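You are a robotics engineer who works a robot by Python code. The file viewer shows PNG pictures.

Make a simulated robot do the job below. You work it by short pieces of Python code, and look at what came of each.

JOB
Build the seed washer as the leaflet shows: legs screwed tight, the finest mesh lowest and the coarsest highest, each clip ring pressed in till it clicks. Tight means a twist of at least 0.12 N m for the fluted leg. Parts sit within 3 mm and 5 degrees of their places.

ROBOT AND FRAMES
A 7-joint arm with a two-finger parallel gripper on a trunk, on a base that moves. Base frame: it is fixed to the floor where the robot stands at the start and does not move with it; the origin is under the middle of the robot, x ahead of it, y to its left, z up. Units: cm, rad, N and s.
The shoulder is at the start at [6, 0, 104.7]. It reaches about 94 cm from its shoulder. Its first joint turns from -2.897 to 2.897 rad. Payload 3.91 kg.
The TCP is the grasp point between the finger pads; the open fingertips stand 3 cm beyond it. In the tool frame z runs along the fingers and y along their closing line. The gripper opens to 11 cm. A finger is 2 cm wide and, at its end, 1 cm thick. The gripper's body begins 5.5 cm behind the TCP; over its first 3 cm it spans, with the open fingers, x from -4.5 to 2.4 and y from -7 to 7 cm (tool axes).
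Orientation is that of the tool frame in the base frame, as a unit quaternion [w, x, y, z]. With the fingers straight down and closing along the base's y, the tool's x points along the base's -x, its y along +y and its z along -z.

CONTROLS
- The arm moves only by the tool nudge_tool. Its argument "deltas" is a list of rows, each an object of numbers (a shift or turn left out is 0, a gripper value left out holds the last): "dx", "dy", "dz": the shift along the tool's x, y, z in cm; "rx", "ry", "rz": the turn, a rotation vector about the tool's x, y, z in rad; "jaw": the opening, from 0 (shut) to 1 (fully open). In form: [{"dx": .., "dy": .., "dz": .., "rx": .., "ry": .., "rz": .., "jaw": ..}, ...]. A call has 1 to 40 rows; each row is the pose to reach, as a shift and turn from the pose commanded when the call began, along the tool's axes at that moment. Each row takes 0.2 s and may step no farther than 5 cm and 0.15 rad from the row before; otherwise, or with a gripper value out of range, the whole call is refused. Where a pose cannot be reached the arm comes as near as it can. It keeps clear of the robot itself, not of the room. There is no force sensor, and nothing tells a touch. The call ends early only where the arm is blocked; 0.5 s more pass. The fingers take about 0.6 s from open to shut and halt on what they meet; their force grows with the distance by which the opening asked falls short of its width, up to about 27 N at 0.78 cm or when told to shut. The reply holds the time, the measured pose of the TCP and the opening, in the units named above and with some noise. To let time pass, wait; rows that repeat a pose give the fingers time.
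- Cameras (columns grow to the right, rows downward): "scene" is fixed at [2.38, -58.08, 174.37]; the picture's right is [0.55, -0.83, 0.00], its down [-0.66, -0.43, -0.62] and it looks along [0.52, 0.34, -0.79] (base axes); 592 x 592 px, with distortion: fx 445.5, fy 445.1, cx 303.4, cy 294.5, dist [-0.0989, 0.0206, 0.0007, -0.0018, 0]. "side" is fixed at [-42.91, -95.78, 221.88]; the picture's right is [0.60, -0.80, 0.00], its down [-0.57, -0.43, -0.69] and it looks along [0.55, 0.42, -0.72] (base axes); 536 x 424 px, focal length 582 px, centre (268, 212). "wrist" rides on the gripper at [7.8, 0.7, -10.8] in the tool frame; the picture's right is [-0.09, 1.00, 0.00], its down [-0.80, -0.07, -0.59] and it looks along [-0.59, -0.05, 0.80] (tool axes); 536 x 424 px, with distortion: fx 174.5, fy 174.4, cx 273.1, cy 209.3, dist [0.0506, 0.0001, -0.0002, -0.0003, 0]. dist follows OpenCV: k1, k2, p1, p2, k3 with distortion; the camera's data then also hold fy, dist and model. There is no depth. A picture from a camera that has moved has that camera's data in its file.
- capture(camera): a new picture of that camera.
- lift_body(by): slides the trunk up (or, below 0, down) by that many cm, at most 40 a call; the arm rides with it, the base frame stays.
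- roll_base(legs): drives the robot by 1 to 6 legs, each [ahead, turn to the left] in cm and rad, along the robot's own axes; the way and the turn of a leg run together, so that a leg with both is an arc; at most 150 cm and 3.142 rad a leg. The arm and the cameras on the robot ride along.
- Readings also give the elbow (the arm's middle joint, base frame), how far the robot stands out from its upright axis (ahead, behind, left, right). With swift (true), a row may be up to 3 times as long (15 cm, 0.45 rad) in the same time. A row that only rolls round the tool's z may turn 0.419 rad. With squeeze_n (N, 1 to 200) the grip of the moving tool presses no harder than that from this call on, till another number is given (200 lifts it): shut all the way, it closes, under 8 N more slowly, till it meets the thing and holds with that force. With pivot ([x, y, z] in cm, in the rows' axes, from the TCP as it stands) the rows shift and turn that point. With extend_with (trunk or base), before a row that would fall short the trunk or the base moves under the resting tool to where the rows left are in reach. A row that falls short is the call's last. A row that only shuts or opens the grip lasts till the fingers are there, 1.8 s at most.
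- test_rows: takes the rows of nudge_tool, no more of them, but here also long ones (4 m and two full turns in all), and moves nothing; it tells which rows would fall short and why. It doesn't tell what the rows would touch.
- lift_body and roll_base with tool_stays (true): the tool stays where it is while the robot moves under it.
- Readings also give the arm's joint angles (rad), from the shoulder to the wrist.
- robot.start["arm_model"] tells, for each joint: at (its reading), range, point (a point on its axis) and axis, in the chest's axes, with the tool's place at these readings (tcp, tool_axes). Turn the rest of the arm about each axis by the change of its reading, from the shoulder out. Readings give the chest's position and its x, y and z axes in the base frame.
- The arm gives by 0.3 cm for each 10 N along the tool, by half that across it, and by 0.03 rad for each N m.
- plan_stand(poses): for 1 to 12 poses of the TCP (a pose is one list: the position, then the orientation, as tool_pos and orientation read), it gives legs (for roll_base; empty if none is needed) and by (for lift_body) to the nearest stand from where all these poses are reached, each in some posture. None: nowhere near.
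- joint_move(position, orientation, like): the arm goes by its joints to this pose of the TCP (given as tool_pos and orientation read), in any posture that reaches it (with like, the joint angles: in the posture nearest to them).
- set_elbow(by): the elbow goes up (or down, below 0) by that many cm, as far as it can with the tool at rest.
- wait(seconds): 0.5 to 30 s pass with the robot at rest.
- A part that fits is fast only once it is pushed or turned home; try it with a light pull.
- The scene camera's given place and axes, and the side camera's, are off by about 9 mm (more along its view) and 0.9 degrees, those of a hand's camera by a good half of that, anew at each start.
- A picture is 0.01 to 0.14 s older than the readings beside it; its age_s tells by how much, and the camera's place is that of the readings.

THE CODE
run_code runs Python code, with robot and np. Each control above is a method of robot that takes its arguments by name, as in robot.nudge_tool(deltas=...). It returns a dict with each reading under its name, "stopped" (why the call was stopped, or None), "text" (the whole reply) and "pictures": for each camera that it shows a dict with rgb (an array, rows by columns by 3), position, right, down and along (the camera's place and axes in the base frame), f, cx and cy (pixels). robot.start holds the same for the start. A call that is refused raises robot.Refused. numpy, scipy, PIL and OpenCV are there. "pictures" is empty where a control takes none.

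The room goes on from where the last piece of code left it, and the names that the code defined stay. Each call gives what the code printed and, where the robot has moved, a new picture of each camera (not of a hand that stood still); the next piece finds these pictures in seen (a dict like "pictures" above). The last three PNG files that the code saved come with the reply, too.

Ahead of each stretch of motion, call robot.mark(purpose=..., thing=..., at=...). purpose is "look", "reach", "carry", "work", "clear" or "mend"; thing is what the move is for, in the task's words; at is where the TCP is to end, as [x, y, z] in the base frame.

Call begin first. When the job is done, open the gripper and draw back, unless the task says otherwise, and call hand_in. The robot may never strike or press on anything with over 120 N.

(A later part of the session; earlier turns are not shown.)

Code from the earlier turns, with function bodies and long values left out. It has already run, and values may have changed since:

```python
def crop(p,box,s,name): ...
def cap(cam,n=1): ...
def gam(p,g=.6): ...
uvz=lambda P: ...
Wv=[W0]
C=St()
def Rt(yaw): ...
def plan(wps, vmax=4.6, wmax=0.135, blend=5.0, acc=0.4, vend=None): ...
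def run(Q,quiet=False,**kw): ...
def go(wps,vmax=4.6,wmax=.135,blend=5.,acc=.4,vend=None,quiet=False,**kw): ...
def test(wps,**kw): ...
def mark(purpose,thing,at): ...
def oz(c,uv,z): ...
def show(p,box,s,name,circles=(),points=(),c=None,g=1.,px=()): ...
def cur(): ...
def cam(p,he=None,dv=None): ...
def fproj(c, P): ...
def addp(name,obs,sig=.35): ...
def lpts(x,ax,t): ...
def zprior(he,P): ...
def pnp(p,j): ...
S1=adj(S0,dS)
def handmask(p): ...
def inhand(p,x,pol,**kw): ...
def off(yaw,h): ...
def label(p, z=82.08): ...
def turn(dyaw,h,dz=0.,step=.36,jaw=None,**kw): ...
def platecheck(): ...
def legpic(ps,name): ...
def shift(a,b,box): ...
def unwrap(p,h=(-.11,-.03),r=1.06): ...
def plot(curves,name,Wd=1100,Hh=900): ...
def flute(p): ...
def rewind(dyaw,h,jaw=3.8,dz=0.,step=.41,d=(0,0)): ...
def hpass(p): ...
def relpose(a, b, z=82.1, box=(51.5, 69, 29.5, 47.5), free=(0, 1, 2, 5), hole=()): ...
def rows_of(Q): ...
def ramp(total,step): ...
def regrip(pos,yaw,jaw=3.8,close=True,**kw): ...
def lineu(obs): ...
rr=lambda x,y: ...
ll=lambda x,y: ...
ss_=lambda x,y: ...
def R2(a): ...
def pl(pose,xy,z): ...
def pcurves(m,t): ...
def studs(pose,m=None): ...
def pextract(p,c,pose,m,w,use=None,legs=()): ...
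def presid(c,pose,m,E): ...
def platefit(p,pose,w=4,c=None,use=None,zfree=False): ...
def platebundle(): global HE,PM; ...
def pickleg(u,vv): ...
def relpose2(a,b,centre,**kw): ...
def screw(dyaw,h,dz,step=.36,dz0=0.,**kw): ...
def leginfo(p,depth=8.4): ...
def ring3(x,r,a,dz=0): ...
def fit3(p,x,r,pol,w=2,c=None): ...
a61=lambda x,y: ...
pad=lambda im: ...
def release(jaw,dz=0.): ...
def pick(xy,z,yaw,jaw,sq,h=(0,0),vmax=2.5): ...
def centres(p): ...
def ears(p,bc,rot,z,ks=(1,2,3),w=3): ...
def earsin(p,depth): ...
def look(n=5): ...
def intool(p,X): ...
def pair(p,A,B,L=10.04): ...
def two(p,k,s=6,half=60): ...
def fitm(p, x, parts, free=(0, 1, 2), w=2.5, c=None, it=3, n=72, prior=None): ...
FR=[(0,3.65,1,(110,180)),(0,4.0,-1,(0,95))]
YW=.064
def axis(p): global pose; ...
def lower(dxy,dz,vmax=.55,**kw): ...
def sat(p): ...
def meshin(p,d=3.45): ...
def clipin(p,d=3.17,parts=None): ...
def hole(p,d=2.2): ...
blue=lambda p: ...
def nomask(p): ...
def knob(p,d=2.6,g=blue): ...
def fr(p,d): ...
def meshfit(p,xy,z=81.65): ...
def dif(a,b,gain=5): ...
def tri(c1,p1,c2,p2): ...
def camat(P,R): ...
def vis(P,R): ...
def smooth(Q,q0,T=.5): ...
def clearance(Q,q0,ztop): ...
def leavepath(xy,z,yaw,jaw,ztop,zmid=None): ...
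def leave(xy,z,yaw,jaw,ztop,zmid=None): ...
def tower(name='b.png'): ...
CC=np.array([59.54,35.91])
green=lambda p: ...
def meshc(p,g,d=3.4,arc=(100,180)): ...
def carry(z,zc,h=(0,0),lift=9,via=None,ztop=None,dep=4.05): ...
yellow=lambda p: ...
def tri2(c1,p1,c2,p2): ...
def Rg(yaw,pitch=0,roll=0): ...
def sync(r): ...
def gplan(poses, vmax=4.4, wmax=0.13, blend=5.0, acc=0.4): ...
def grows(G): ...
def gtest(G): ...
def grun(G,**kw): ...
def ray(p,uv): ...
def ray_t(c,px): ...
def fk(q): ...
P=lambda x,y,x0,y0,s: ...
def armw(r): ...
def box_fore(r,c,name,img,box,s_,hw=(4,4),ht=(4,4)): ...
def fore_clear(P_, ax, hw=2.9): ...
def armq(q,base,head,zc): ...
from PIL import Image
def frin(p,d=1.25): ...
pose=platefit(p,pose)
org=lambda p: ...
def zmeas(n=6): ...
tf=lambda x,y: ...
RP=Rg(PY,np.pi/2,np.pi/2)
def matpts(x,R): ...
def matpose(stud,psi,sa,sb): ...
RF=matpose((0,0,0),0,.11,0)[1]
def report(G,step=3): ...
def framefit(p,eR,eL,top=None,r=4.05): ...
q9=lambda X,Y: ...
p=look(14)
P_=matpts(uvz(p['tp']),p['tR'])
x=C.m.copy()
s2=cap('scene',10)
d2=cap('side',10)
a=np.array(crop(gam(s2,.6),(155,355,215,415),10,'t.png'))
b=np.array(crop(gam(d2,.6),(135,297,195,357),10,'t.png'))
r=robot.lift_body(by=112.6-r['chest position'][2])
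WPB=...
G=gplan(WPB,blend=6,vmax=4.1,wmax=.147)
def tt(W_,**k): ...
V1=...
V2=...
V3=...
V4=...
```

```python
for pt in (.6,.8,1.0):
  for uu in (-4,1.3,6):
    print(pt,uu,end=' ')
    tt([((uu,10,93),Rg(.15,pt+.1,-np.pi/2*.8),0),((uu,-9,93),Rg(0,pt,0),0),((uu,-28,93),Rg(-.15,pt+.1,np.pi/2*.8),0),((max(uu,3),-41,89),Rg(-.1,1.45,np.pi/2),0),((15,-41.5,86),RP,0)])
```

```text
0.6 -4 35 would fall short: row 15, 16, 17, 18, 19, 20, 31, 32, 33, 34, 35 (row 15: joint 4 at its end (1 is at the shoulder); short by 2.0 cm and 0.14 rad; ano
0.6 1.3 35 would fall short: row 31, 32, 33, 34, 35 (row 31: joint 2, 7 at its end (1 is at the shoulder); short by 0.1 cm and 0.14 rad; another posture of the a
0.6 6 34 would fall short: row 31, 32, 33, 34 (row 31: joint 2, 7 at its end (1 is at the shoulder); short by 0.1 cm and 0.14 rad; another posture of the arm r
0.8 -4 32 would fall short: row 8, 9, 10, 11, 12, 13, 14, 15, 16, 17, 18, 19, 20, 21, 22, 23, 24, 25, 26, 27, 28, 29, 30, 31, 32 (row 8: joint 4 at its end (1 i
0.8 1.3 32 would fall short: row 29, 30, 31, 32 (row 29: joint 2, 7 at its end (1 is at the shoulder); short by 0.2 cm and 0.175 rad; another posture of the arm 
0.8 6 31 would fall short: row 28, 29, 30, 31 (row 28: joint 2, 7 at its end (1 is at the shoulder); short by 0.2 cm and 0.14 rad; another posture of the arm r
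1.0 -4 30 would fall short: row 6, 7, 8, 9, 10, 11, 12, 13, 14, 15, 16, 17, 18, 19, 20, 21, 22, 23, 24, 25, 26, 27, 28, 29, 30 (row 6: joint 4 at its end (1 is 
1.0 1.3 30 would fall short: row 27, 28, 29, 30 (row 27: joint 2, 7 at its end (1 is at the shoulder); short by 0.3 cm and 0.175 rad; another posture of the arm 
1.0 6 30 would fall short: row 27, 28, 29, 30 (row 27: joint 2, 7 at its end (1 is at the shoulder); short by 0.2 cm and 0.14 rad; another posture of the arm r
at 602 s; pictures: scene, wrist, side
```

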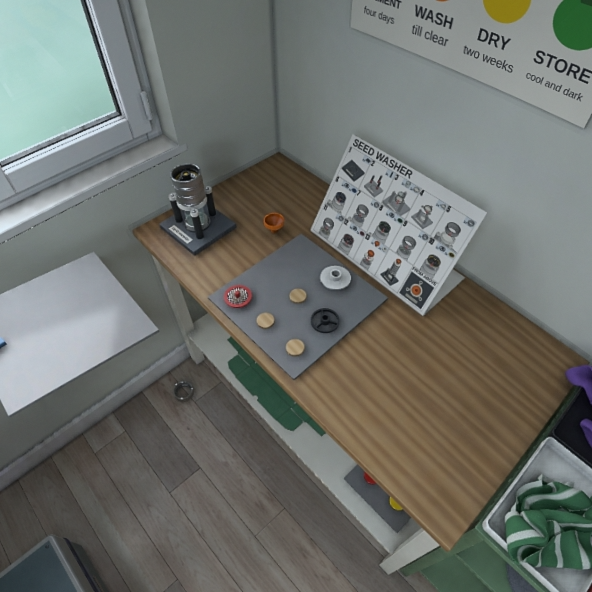

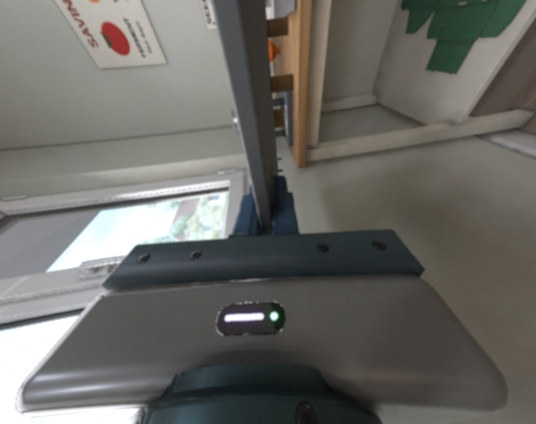

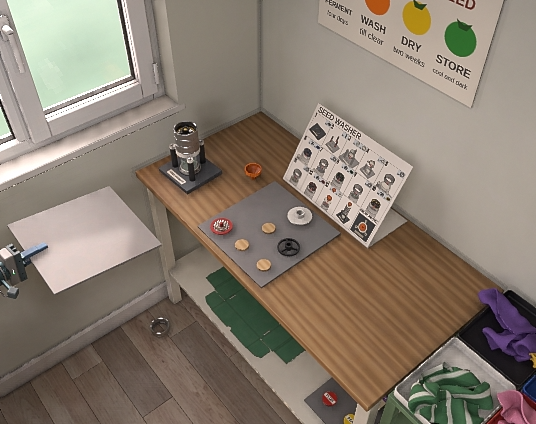

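```python
G=gplan([((2,10,93),Rg(.15,.7,-np.pi/2*.8),0),((2,-9,93),Rg(0,.6,0),0),((2,-26,93),Rg(-.15,.7,np.pi/2*.8),0)],blend=6,vmax=4.1,wmax=.147); print(report(G,5)); gtest(G); grun(G)
W2=[((3,-41,89),Rg(-.1,1.45,np.pi/2),0),((15,-41.5,86),RP,0)]
G=tt(W2)
```

```text
0 [-1. 23. 92.] u -4..30 v 5..39 z 84..93 table 15.2
5 [ 2. 11. 93.] u -3..24 v -8..26 z 68..96 table 19.8
10 [ 2.  1. 93.] u -11..29 v -12..11 z 60..101 table 15.5
15 [ 2. -9. 93.] u -15..30 v -9..-5 z 57..102 table 14.4
20 [  2. -18.  93.] u -10..29 v -29..-4 z 61..101 table 15.4
25 [  2. -26.  93.] u -3..24 v -41..-8 z 67..97 table 19.8
14.130520664719402
26 every row is in reach
t 608.3 stopped None tcp [  1.5 -26.   92.5] robot [-50.   -9.1   0. ] 0.004 elbow [-24.9 -27.3 140.6] chest z 112.72 q [0.826, 0.663, 0.442, 2.332, 0.03, -0.463, 0.833]
err [-0.488 -0.025 -0.463] 0.012 open 0.78
10 every row is in reach
at 608 s; pictures: scene, wrist, side
```

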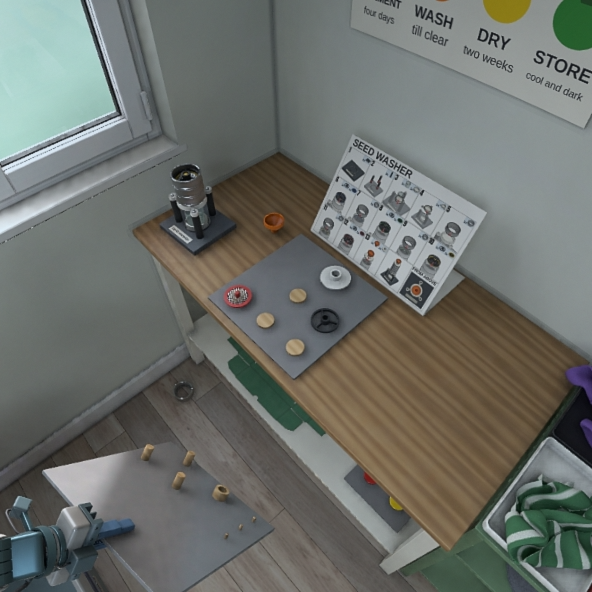

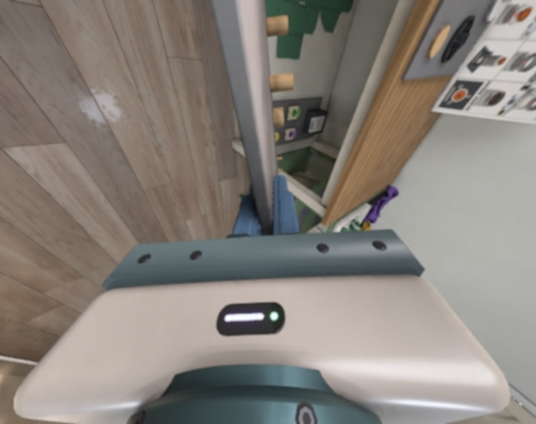

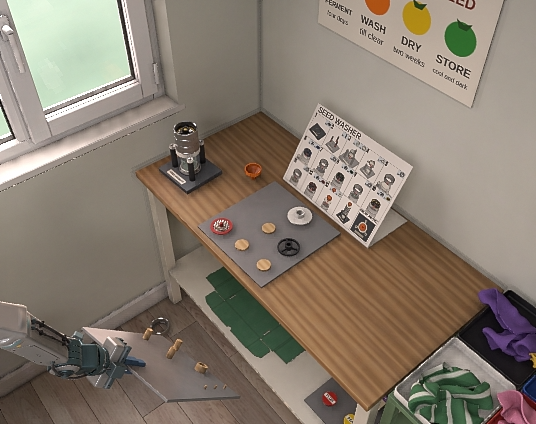

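```python
print(report(G,3)); grun(G)
r=robot.roll_base(legs=[[21,0]]); sync(r)
RP2=Rg(-.128,np.pi/2,np.pi/2); C.R=RP
G=gplan([((40.1,-40.8,84),RP2,0),((40.2,-40.8,81.3),RP2,0)],blend=1.5,vmax=2); gtest(G); grun(G)
p=look(8); P_=matpts(uvz(p['tp']),p['tR']); print({k:P_[k].round(2) for k in ('nr','nl','fr','fl')})
s2=cap('scene',8); show(s2,(250,290,500,540),4,'a.png',c=S1,points=[P_[k] for k in ('nr','nl','fr','fl')],g=.8)
```

```text
0 [  2. -27.  93.] u -2..26 v -42..-8 z 68..96 table 18.6
3 [  3. -35.  91.] u -1..32 v -50..-15 z 77..93 table 12.1
6 [  6. -41.  88.] u 3..38 v -56..-22 z 86..90 table 7.4
9 [ 15. -42.  86.] u 12..47 v -57..-23 z 86..89 table 4.8
4.7117802947394125
t 610.9 stopped None tcp [ 14.2 -41.7  85.3] robot [-50.   -9.1   0. ] 0.004 elbow [-28.2 -44.  112.7] chest z 112.72 q [1.211, 1.492, 0.677, 1.642, -0.925, -0.977, 1.21]
err [-0.835 -0.24  -0.739] 0.021 open 0.78
t 612.4 stopped None tcp [ 35.4 -41.6  85.1] robot [-28.7  -9.5   0. ] 0.004 elbow [ -6.8 -44.2 112.5] chest z 112.93 q [1.21, 1.501, 0.679, 1.635, -0.934, -0.988, 1.211]
6 every row is in reach
t 614.7 stopped None tcp [ 40.  -40.8  81.4] robot [-28.7  -9.5   0. ] 0.004 elbow [ -3.4 -41.5 107.9] chest z 112.78 q [1.093, 1.614, 0.689, 1.435, -0.902, -0.962, 1.218]
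err [-0.207 -0.016  0.061] 0.012 open 0.78
view 216
{'nr': array([ 37.17, -56.3 ,  81.78]), 'nl': array([ 37.21, -23.3 ,  81.75]), 'fr': array([ 71.17, -56.35,  81.76]), 'fl': array([ 71.21, -23.35,  81.73])}
at 615 s; pictures: scene, wrist, side, a.png
```

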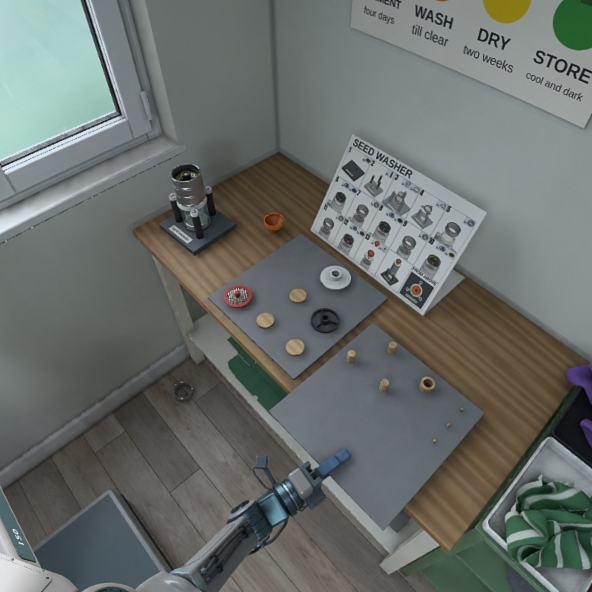

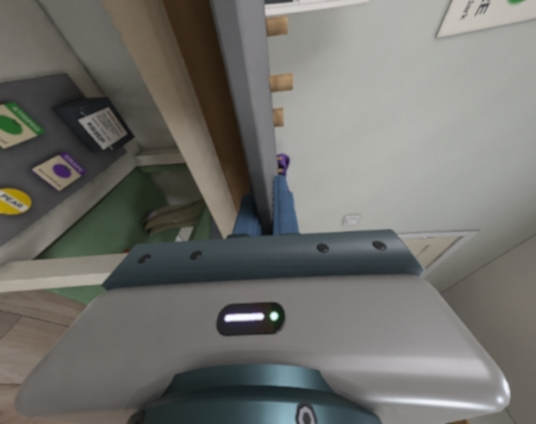

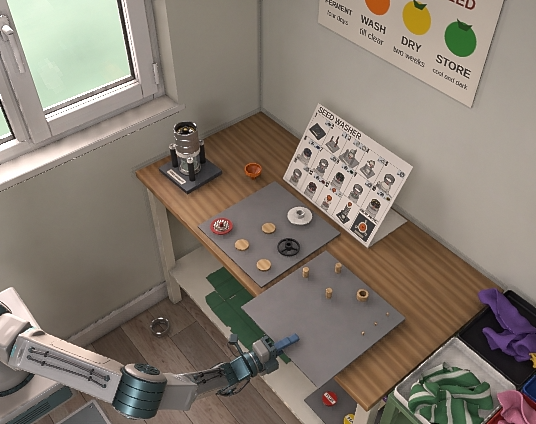

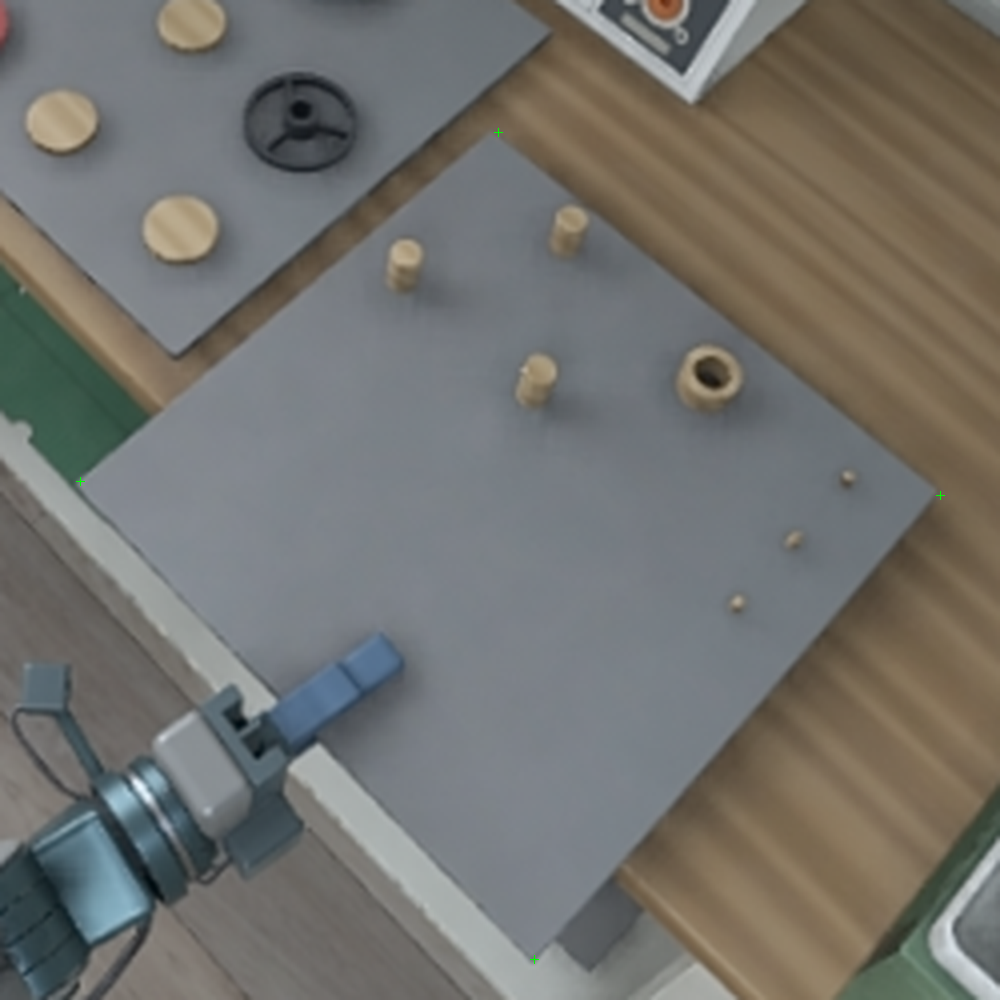

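```python
T2=np.array([40.2,-41.0,80.33])
G=gplan([(T2,RP2,0)],vmax=.5); grun(G)
grun([(T2,RP2,3.2)]*2)
RQ=Rg(0,1.45,0)
G=gplan([(T2+[-8.5,1.0,0],RP2,3.2),((31,-40.1,81.4),RQ,8)],vmax=3,wmax=.147,blend=.5); gtest(G); grun(G)
p=look(8); print(uvz(p['tp']),uvz(p['tR'][:,2]),uvz(p['tR'][:,1]))
s2=cap('scene',8); crop(gam(s2,.8),(250,290,500,540),4,'a.png')
```

```text
t 615.8 stopped None tcp [ 40.  -40.9  80.5] robot [-28.7  -9.5   0. ] 0.004 elbow [ -2.9 -41.5 107.3] chest z 112.78 q [1.084, 1.635, 0.682, 1.405, -0.918, -0.963, 1.234]
err [-0.237  0.1    0.177] 0.01 open 0.78
t 617.1 stopped None tcp [ 39.9 -40.9  80.5] robot [-28.7  -9.5   0. ] 0.004 elbow [ -3.  -41.5 107.4] chest z 112.78 q [1.084, 1.635, 0.682, 1.403, -0.918, -0.962, 1.236]
err [-0.271  0.071  0.184] 0.01 open 3.18
16 every row is in reach
t 621.1 stopped None tcp [ 30.8 -40.   81.7] robot [-28.7  -9.5   0. ] 0.004 elbow [ -0.4 -39.6 117.5] chest z 113.4 q [0.969, 1.363, 0.257, 1.703, -0.885, -1.204, -0.098]
err [-0.222  0.116  0.281] 0.014 open 7.98
view 217
[ 30.778 -39.984  81.681] [ 0.993 -0.014 -0.12 ] [ 0.014  1.    -0.001]
at 621 s; pictures: scene, wrist, side, a.png
```

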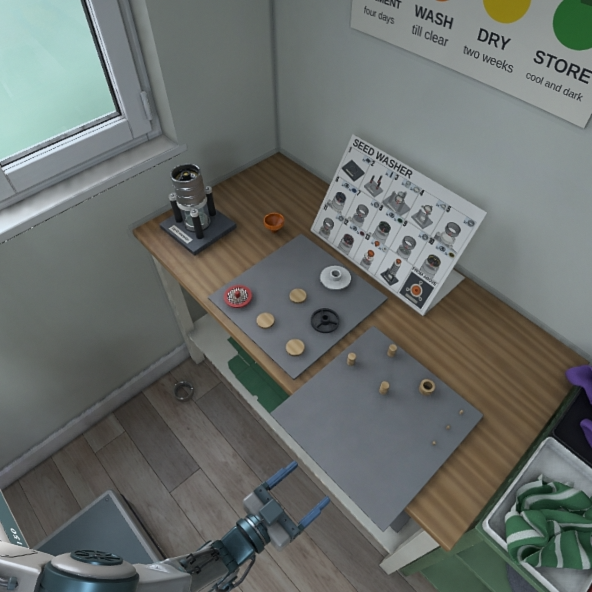

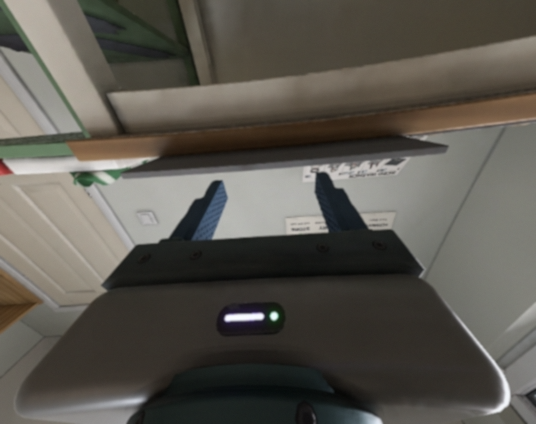

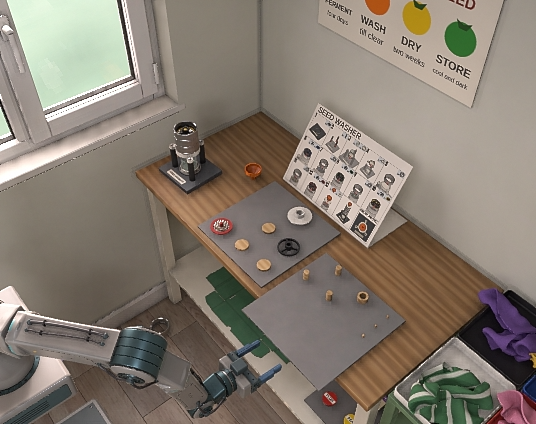

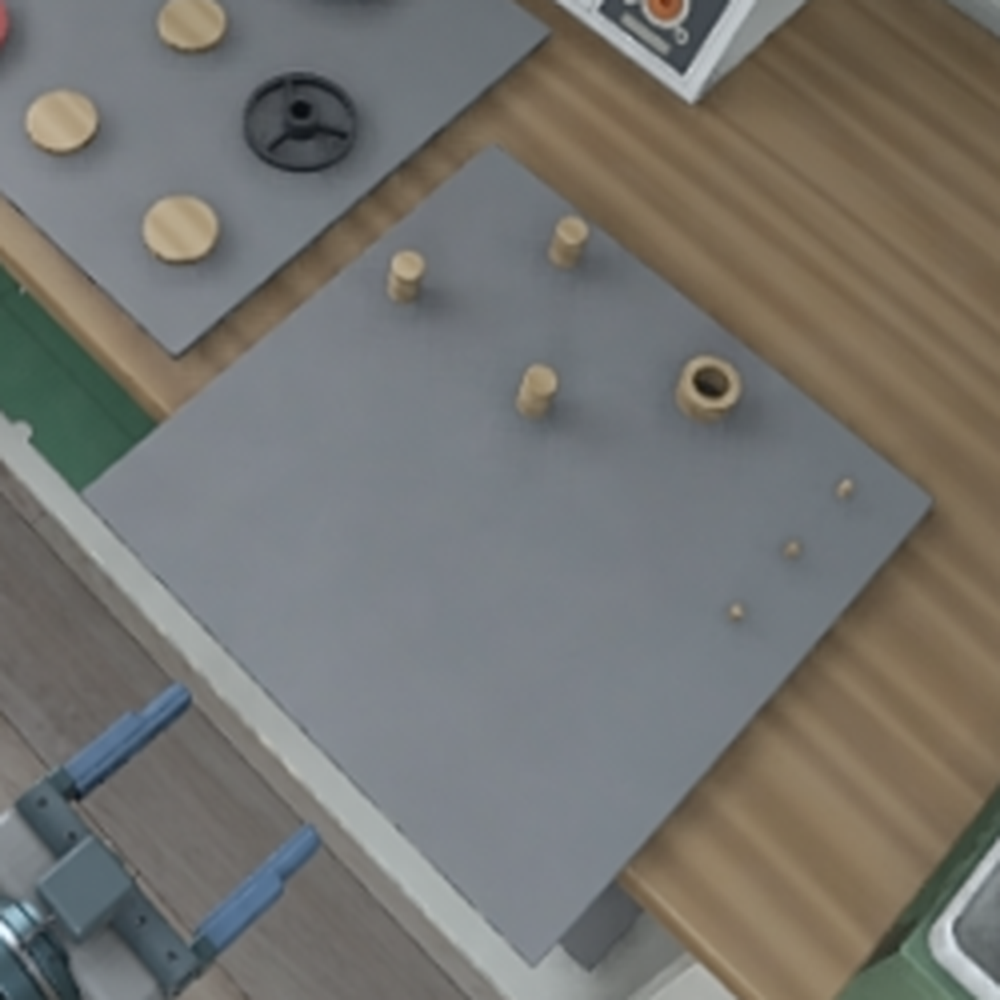

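```python
RQ=Rg(.012,1.45,0)
G=gplan([((33.5,-40.1,80.85),RQ,8),((38.5,-40.1,80.9),RQ,8),((40.5,-40.1,81.27),RQ,8),((43.7,-40.1,81.27),RQ,8)],vmax=1.5,blend=.7); gtest(G); grun(G)
s2=cap('scene',8); show(s2,(280,280,530,530),4,'a.png',c=S1,points=[(46.6,-23.9,80.75),(46.6,-56.7,80.75),(80.6,-57,80.75),(80.7,-23.9,80.75)],g=.8)
print('frame',oz(S1,(183.3,389.8),3.15))
```

```text
11 every row is in reach
t 623.8 stopped None tcp [ 43.4 -40.2  81.5] robot [-28.7  -9.5   0. ] 0.004 elbow [  4.7 -35.9 113.8] chest z 113.4 q [0.801, 1.47, 0.311, 1.304, -0.841, -0.972, 0.058]
err [-0.328 -0.057  0.195] 0.014 open 7.98
frame [[35.016 36.128  3.15 ]]
at 624 s; pictures: scene, wrist, side, a.png
```

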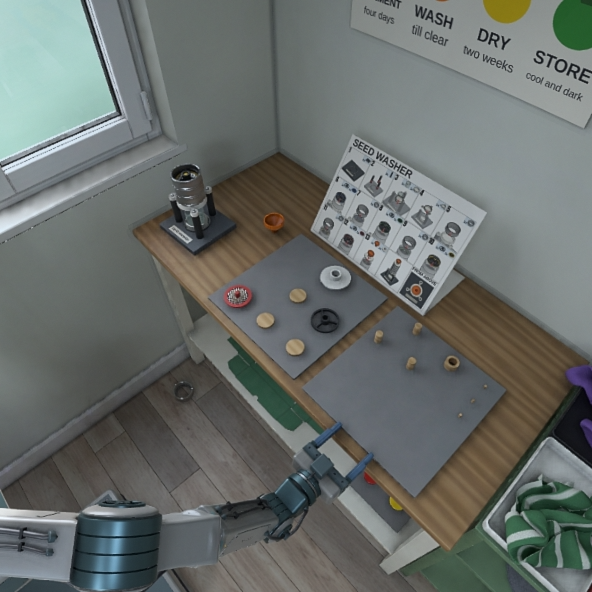

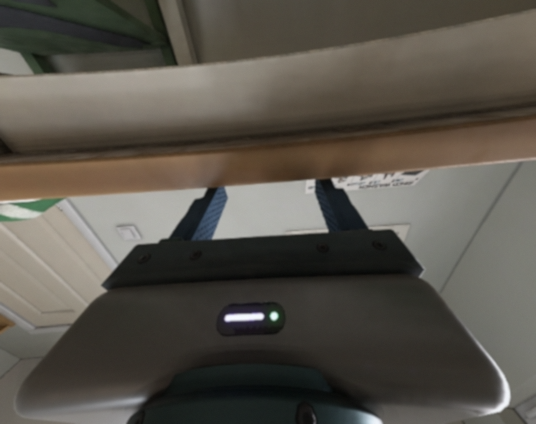

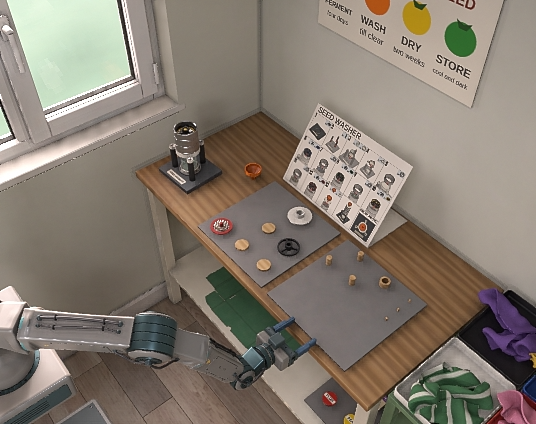

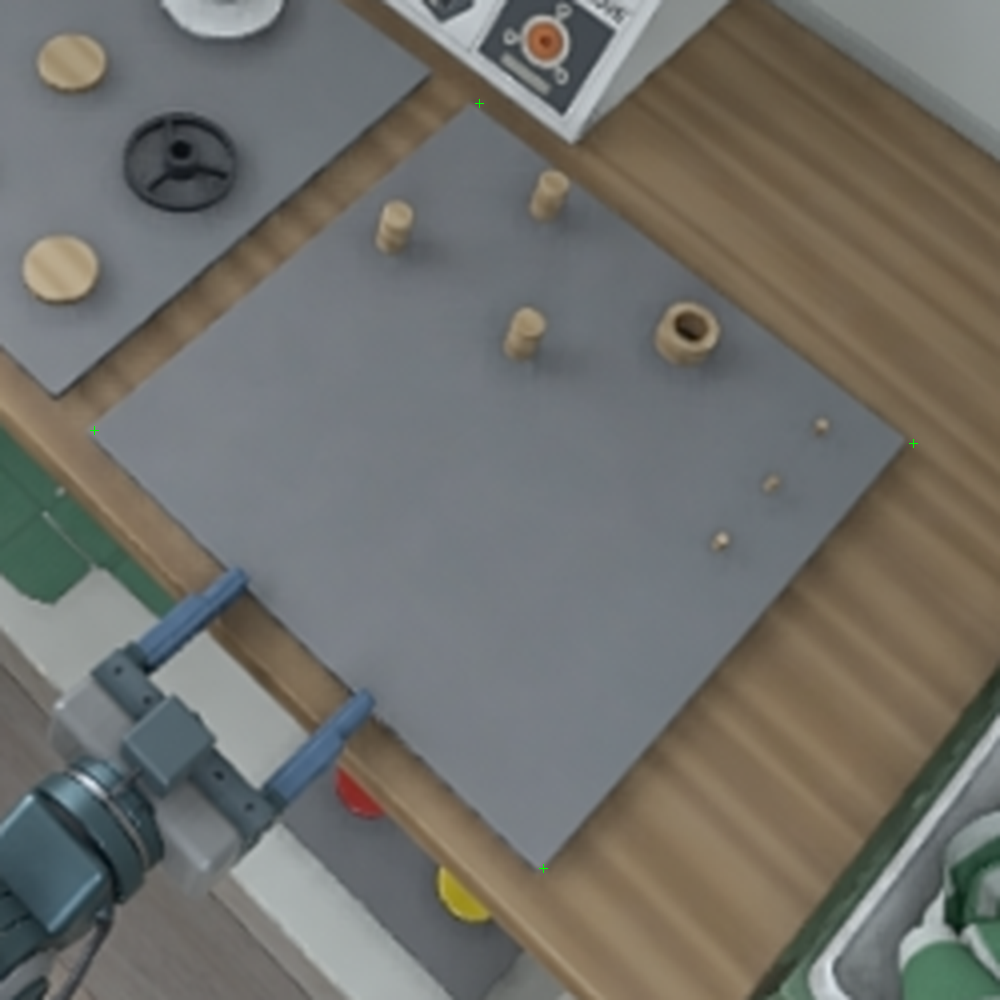

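```python
mark('mend','fallen sieve frame',(35,36.4,4.2))
G=gplan([((33,-38,82),Rg(0,1.3,0),8),((22,-10,82),Rg(0,.2,0),9),((10,31,76),Rg(YW),9.8)],vmax=4.4,wmax=.14,blend=[5,12]); gtest(G); grun(G)
r=robot.lift_body(by=-40); sync(r)
r=robot.lift_body(by=max(-40,r['trunk travel left (down, up)'][0]+1.0)); sync(r)
r=robot.roll_base(legs=[[24.5,0]]); sync(r)
C.yaw=YW; C.R=Rt(YW); C.err=np.zeros(3)
p=look(10); x=fitm(p,(35,36.4,3.15),FR,w=5,free=(0,1)); print(x,fitm.q); show(p,(170,40,400,240),4,'b.png',circles=[(*x,4.0)],g=.8)
test([(x[0],x[1],10),(x[0],x[1],4)])
```

```text
22 every row is in reach
t 628.7 stopped None tcp [10.7 31.6 76.5] robot [-28.7  -9.5   0. ] 0.004 elbow [ -4.8  21.5 127.5] chest z 113.4 q [-1.063, 1.108, -0.251, 1.653, 0.543, 0.449, 0.401]
err [0.721 0.564 0.488] 0.01 open 9.78
t 634.3 stopped None tcp [10.8 31.5 36.7] robot [-28.7  -9.5   0. ] 0.004 elbow [-4.7 21.7 87.4] chest z 73.53 q [-1.063, 1.112, -0.253, 1.651, 0.55, 0.447, 0.396]
t 637.0 stopped None tcp [10.9 31.4 19.8] robot [-28.7  -9.5   0. ] 0.004 elbow [-4.8 21.4 70.3] chest z 56.73 q [-1.066, 1.112, -0.257, 1.651, 0.555, 0.449, 0.393]
t 638.9 stopped None tcp [35.2 31.8 19.7] robot [-4.1 -8.9  0. ] 0.006 elbow [19.8 21.9 70.5] chest z 56.63 q [-1.066, 1.112, -0.255, 1.651, 0.555, 0.449, 0.393]
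view 218
[35.355 36.909  3.15 ] [(23, -0.53, 0.76), (37, -0.15, 0.2)]
6 every row is in reach
at 639 s; pictures: scene, wrist, side, b.png
```

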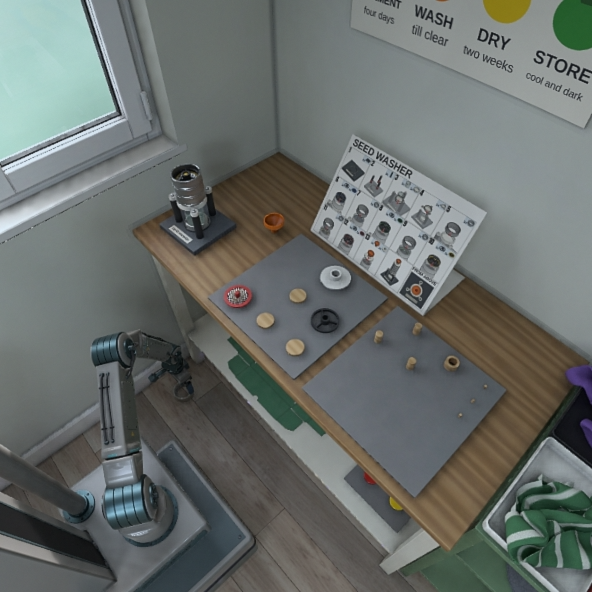

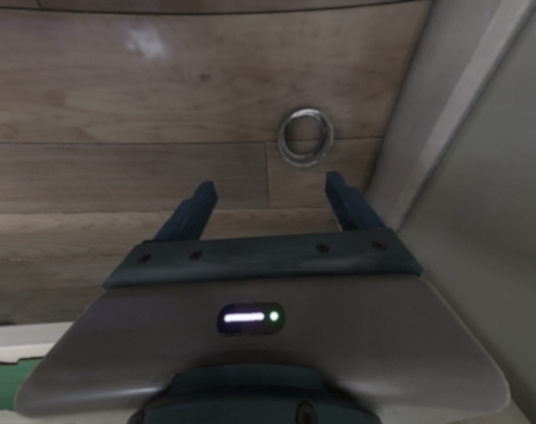

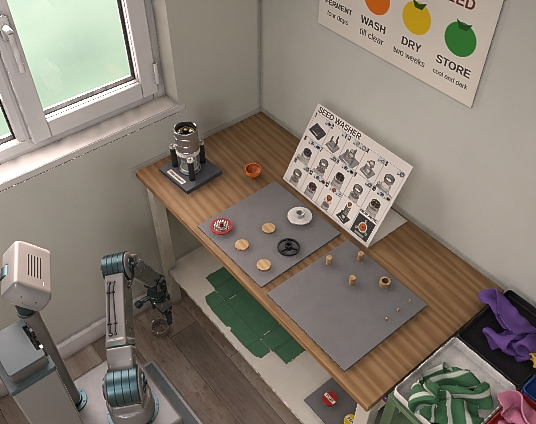

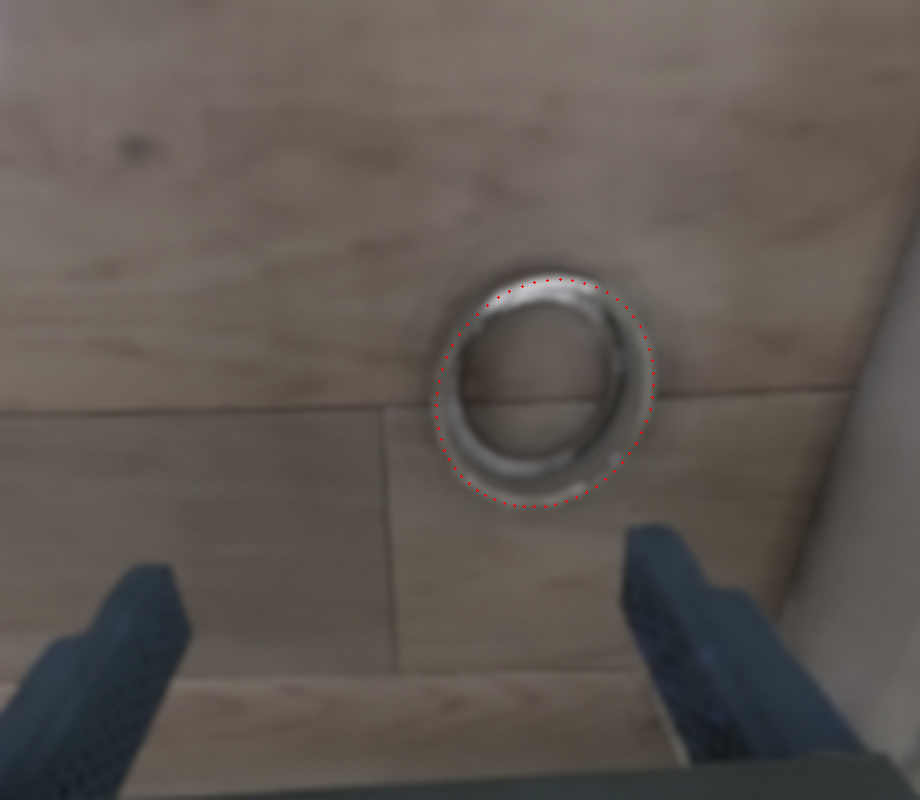

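```python
go([(35.3,36.9,11),(35.3,36.9,8.2)],blend=2,vmax=3.5)
p=look(12); x=fitm(p,(35.35,36.9,3.15),FR,w=3); print(x,fitm.q,intool(p,x))
a=np.array(crop(gam(p,.8),(200,110,340,230),5,'t.png')); b=np.array(crop(gam(Wv[119],.8),(200,110,340,230),5,'t.png')); Image.fromarray(np.hstack([a,b])).save('a.png')
```

```text
t 640.4 at [35.469 37.014  8.241] err [0.169 0.114 0.041] yaw 0.064 e -0.0063 tilt [0.    0.002] open 9.78 q [-1.098, 1.447, -0.258, 1.262, 0.56, 0.501, 0.513] chest z 56.63
view 219
[35.327 36.889  3.196] [(25, 0.04, 0.34), (36, -0.01, 0.25)] [ 0.151 -0.127  5.044]
at 640 s; pictures: scene, wrist, side, t.png, a.png
```

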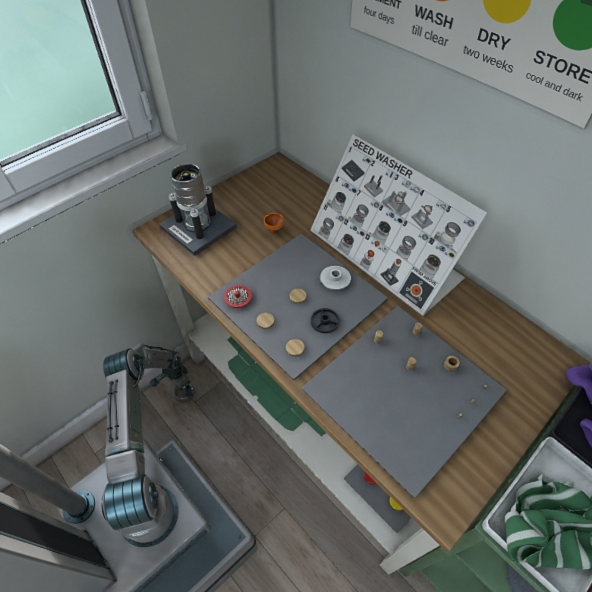

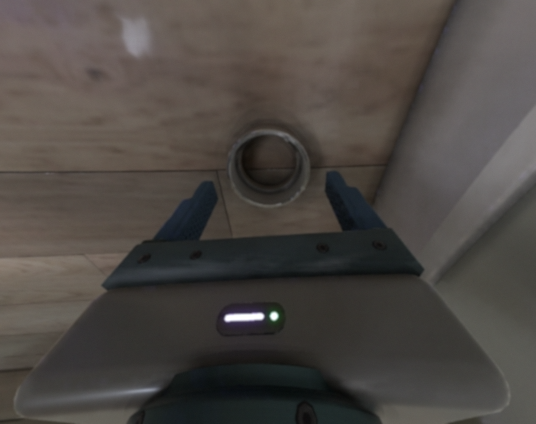

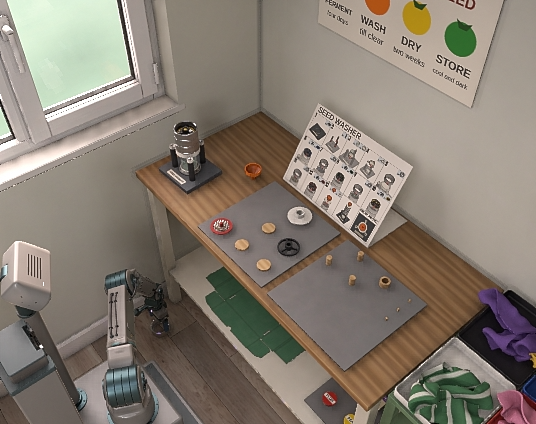

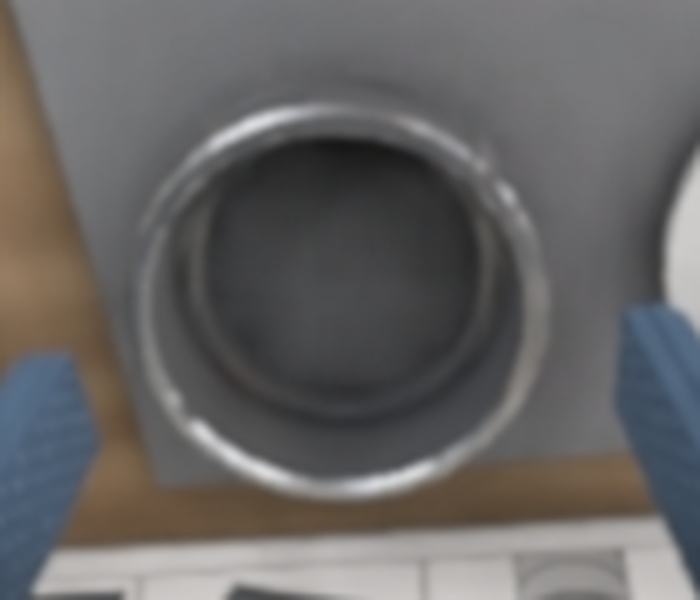

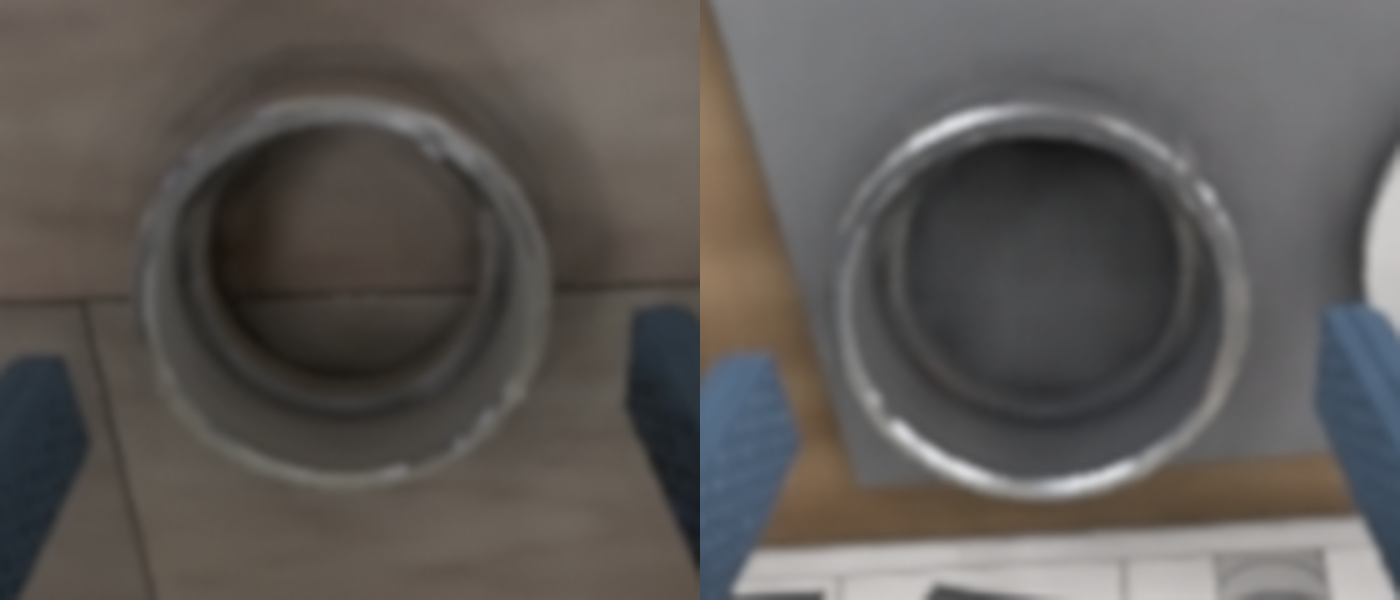

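```python
p=pick(x[:2]-[.06,0],4.2,YW,9.5,20); print(C.r['opening'],frin(p),fr(p,1.0))
assert 7.9<C.r['opening']<8.3
mark('carry','sieve frame',(*CC,104))
go([(None,None,14),(33,24.5,54)],blend=6,vmax=4.4)
r=robot.lift_body(by=40); sync(r)
r=robot.lift_body(by=112.6-r['chest position'][2]); sync(r)
assert C.m[2]>107
b=uvz(np.r_[r['robot x, y, heading'][:2],0]); r=robot.roll_base(legs=[[17.2-b[0],0]]); sync(r)
C.yaw=YW; C.R=Rt(YW); C.err=np.zeros(3)
p=look(10); print(axis(p),pose); print(frin(p),fr(p,1.0)); show(p,(150,40,450,260),3.5,'b.png')
```

```text
t 643.0 at [35.127 36.78   4.243] err [0.029 0.004 0.084] yaw 0.064 e -0.0052 tilt [0.002 0.   ] open 8.13 q [-1.087, 1.543, -0.25, 1.176, 0.56, 0.485, 0.525] chest z 56.63
view 220
8.13 (array([-0.03, -0.11,  1.  ]), array([ 0.098, -0.154]), (63, 0.25)) (array([-0.204,  0.1  ,  1.176]), [(23, -0.0, 0.25), (15, -0.0, 0.22)])
t 646.2 at [32.978 24.385 54.032] err [-0.022 -0.115  0.032] yaw 0.064 e -0.0092 tilt [0.003 0.001] open 8.13 q [-1.271, 0.344, -0.552, 1.894, 0.218, 0.962, 0.569] chest z 56.65
t 651.6 stopped None tcp [33.  24.4 93.9] robot [-4.1 -8.9  0. ] 0.004 elbow [  8.4   5.9 131.4] chest z 96.69 q [-1.288, 0.351, -0.574, 1.894, 0.232, 0.962, 0.559]
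t 654.1 stopped None tcp [ 33.   24.3 109.8] robot [-4.1 -8.9  0. ] 0.004 elbow [  8.1   5.8 147.2] chest z 112.57 q [-1.288, 0.349, -0.572, 1.895, 0.23, 0.96, 0.559]
t 656.0 stopped None tcp [ 54.6  24.5 109.9] robot [17.1 -8.8  0. ] 0.007 elbow [ 29.7   5.9 147.1] chest z 112.44 q [-1.288, 0.349, -0.572, 1.892, 0.23, 0.963, 0.56]
view 221
{'model': array([-5.897, 11.1  , 28.195]), 'feet': array([-5.825, 11.008, 27.973]), 'ears': array([-5.935, 11.229, 18.771])} [59.851 35.867  0.064]
(array([0.04, 0.03, 1.  ]), array([-0.001, -0.074]), (72, 0.32)) (array([0.129, 0.144, 0.825]), [(20, -0.05, 0.21), (16, 0.07, 0.3)])
at 656 s; pictures: scene, wrist, side, b.png
```

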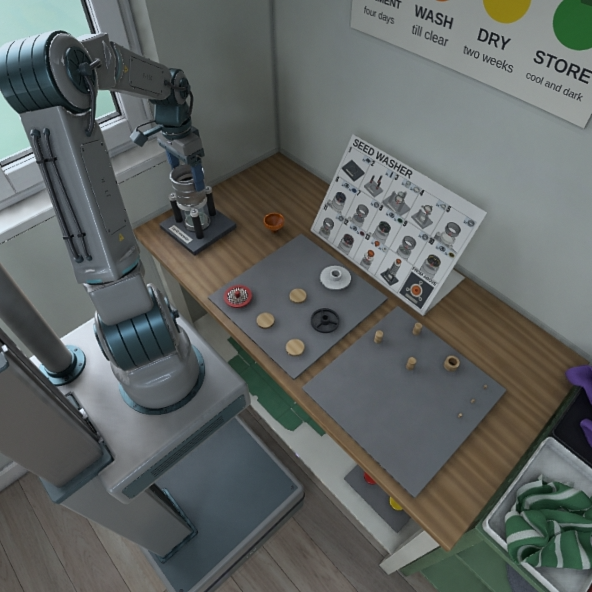

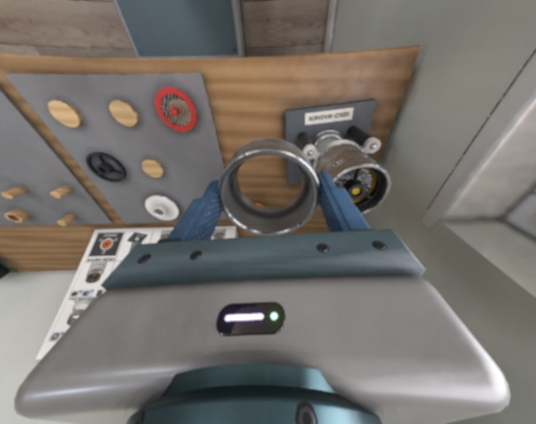

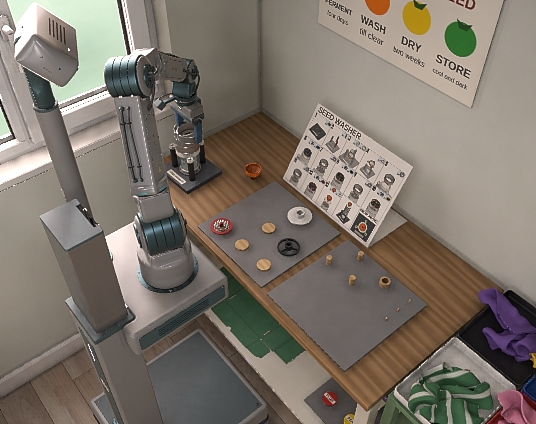

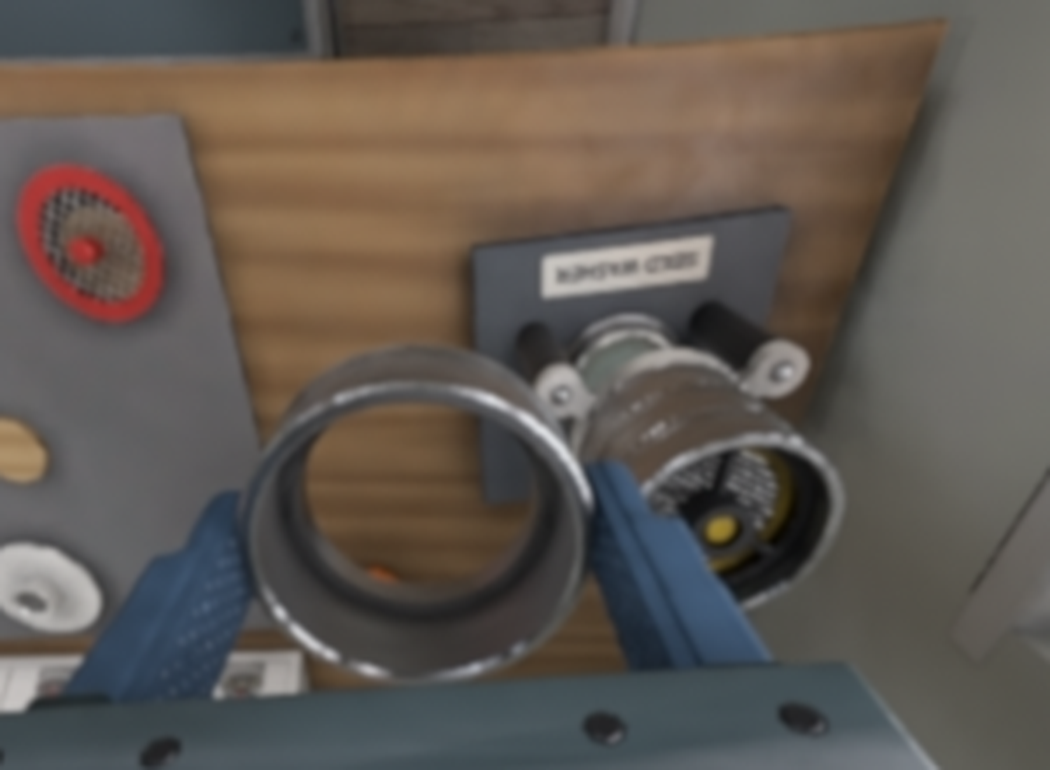

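```python
q=cur(); Q=plan([(CC[0],CC[1],108.6,YW),(CC[0],CC[1],105.1)],blend=2.5,vmax=3.6)
Y=smooth(Q,q); rr_=np.linalg.norm(Y[:,:2]-CC,axis=1); print(Y[(rr_>.15)&(rr_<12),2].min()-4.2-100.1)
run(Q); p=look(12); print(axis(p)); print(frin(p),fr(p,1.0)); show(p,(150,40,400,260),4,'b.png'); pose=platefit(p,pose)
```

```text
1.7364082377500694
t 657.6 at [ 59.656  35.997 105.117] err [0.116 0.087 0.017] yaw 0.064 e -0.0084 tilt [0.001 0.001] open 8.13 q [-1.192, 0.688, -0.468, 1.484, 0.339, 1.049, 0.597] chest z 112.44
view 222
{'model': array([-0.202, -0.044, 23.411]), 'feet': array([-0.171, -0.072, 23.615]), 'ears': array([-0.202,  0.042, 13.748])}
(array([0.05, 0.05, 0.97]), array([-0.011, -0.071]), (75, 0.41)) (array([0.247, 0.034, 0.623]), [(26, -0.13, 0.3), (14, 0.15, 0.27)])
at 658 s; pictures: scene, wrist, side, b.png
```

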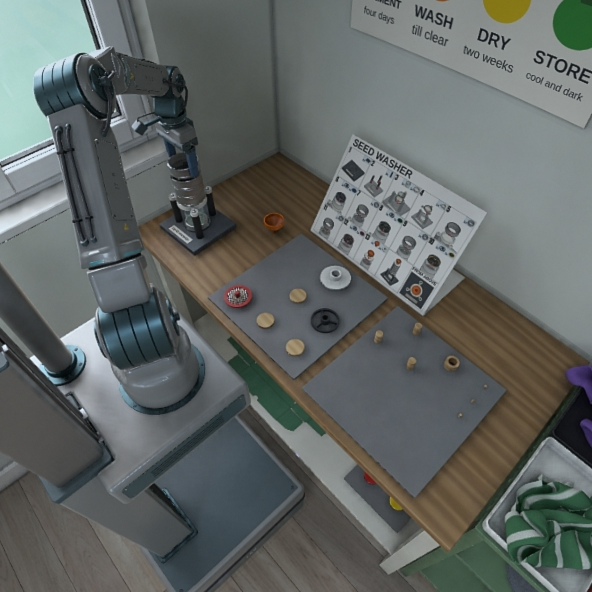

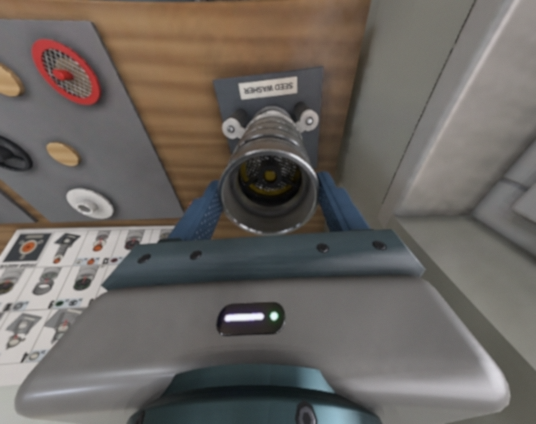

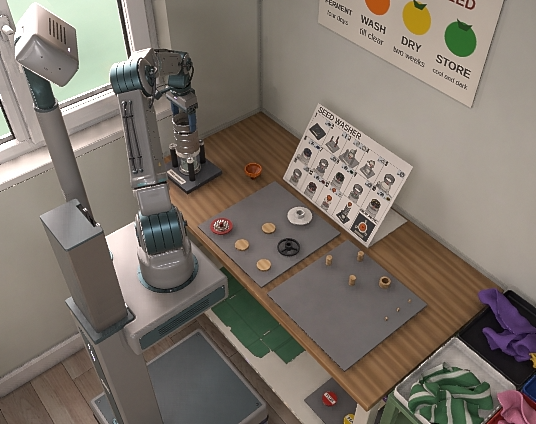

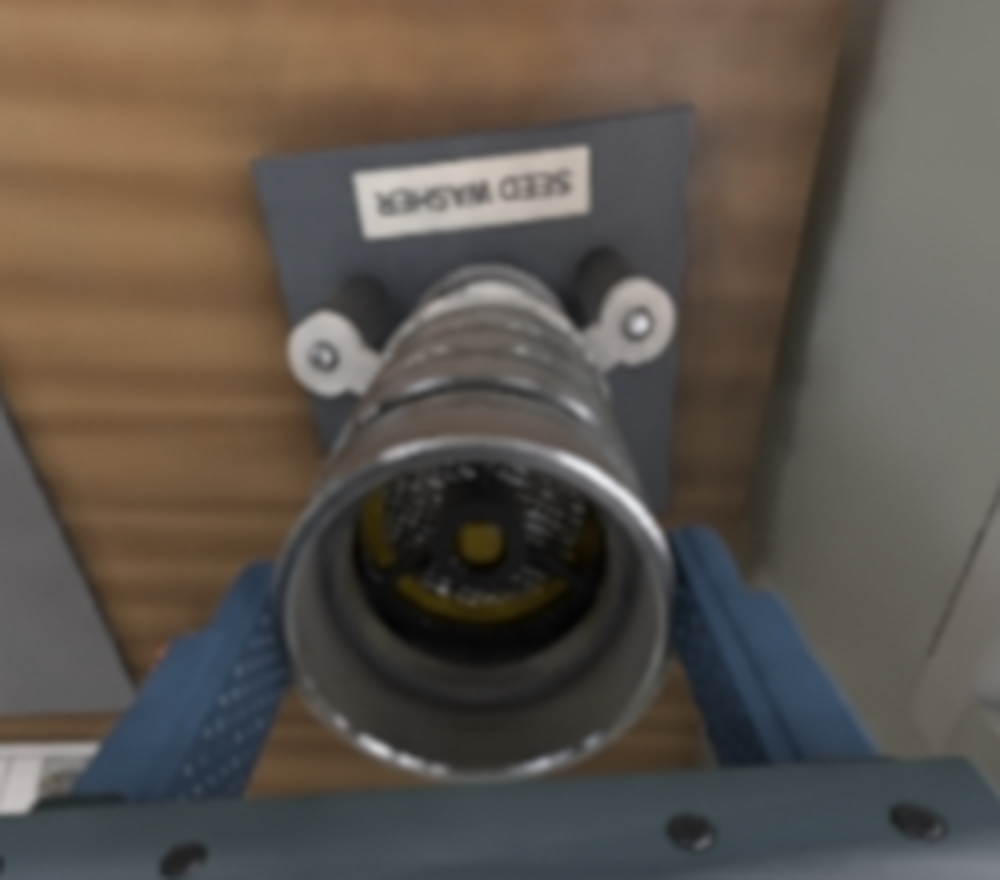

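```python
p=lower((-.04,0),.98); print(axis(p)); print(frin(p),fr(p,1.15))
a=np.array(crop(gam(p,.8),(200,100,340,245),5,'t.png')); b=np.array(crop(gam(Wv[142],.8),(200,100,340,245),5,'t.png')); Image.fromarray(np.hstack([a,b])).save('a.png')
```

```text
t 658.8 at [ 59.643  35.918 104.087] err [ 0.063  0.005 -0.033] yaw 0.064 e -0.0078 tilt [0.001 0.   ] open 8.13 q [-1.189, 0.7, -0.463, 1.492, 0.344, 1.028, 0.592] chest z 112.44
view 223
{'model': array([-0.196, -0.059, 22.379]), 'feet': array([-0.157, -0.093, 22.555]), 'ears': array([-0.19 ,  0.015, 12.778])}
(array([0.06, 0.07, 0.96]), array([-0.02 , -0.063]), (76, 0.36)) (array([0.24 , 0.039, 0.637]), [(26, -0.07, 0.28), (14, 0.11, 0.27)])
at 659 s; pictures: scene, wrist, side, t.png, a.png
```

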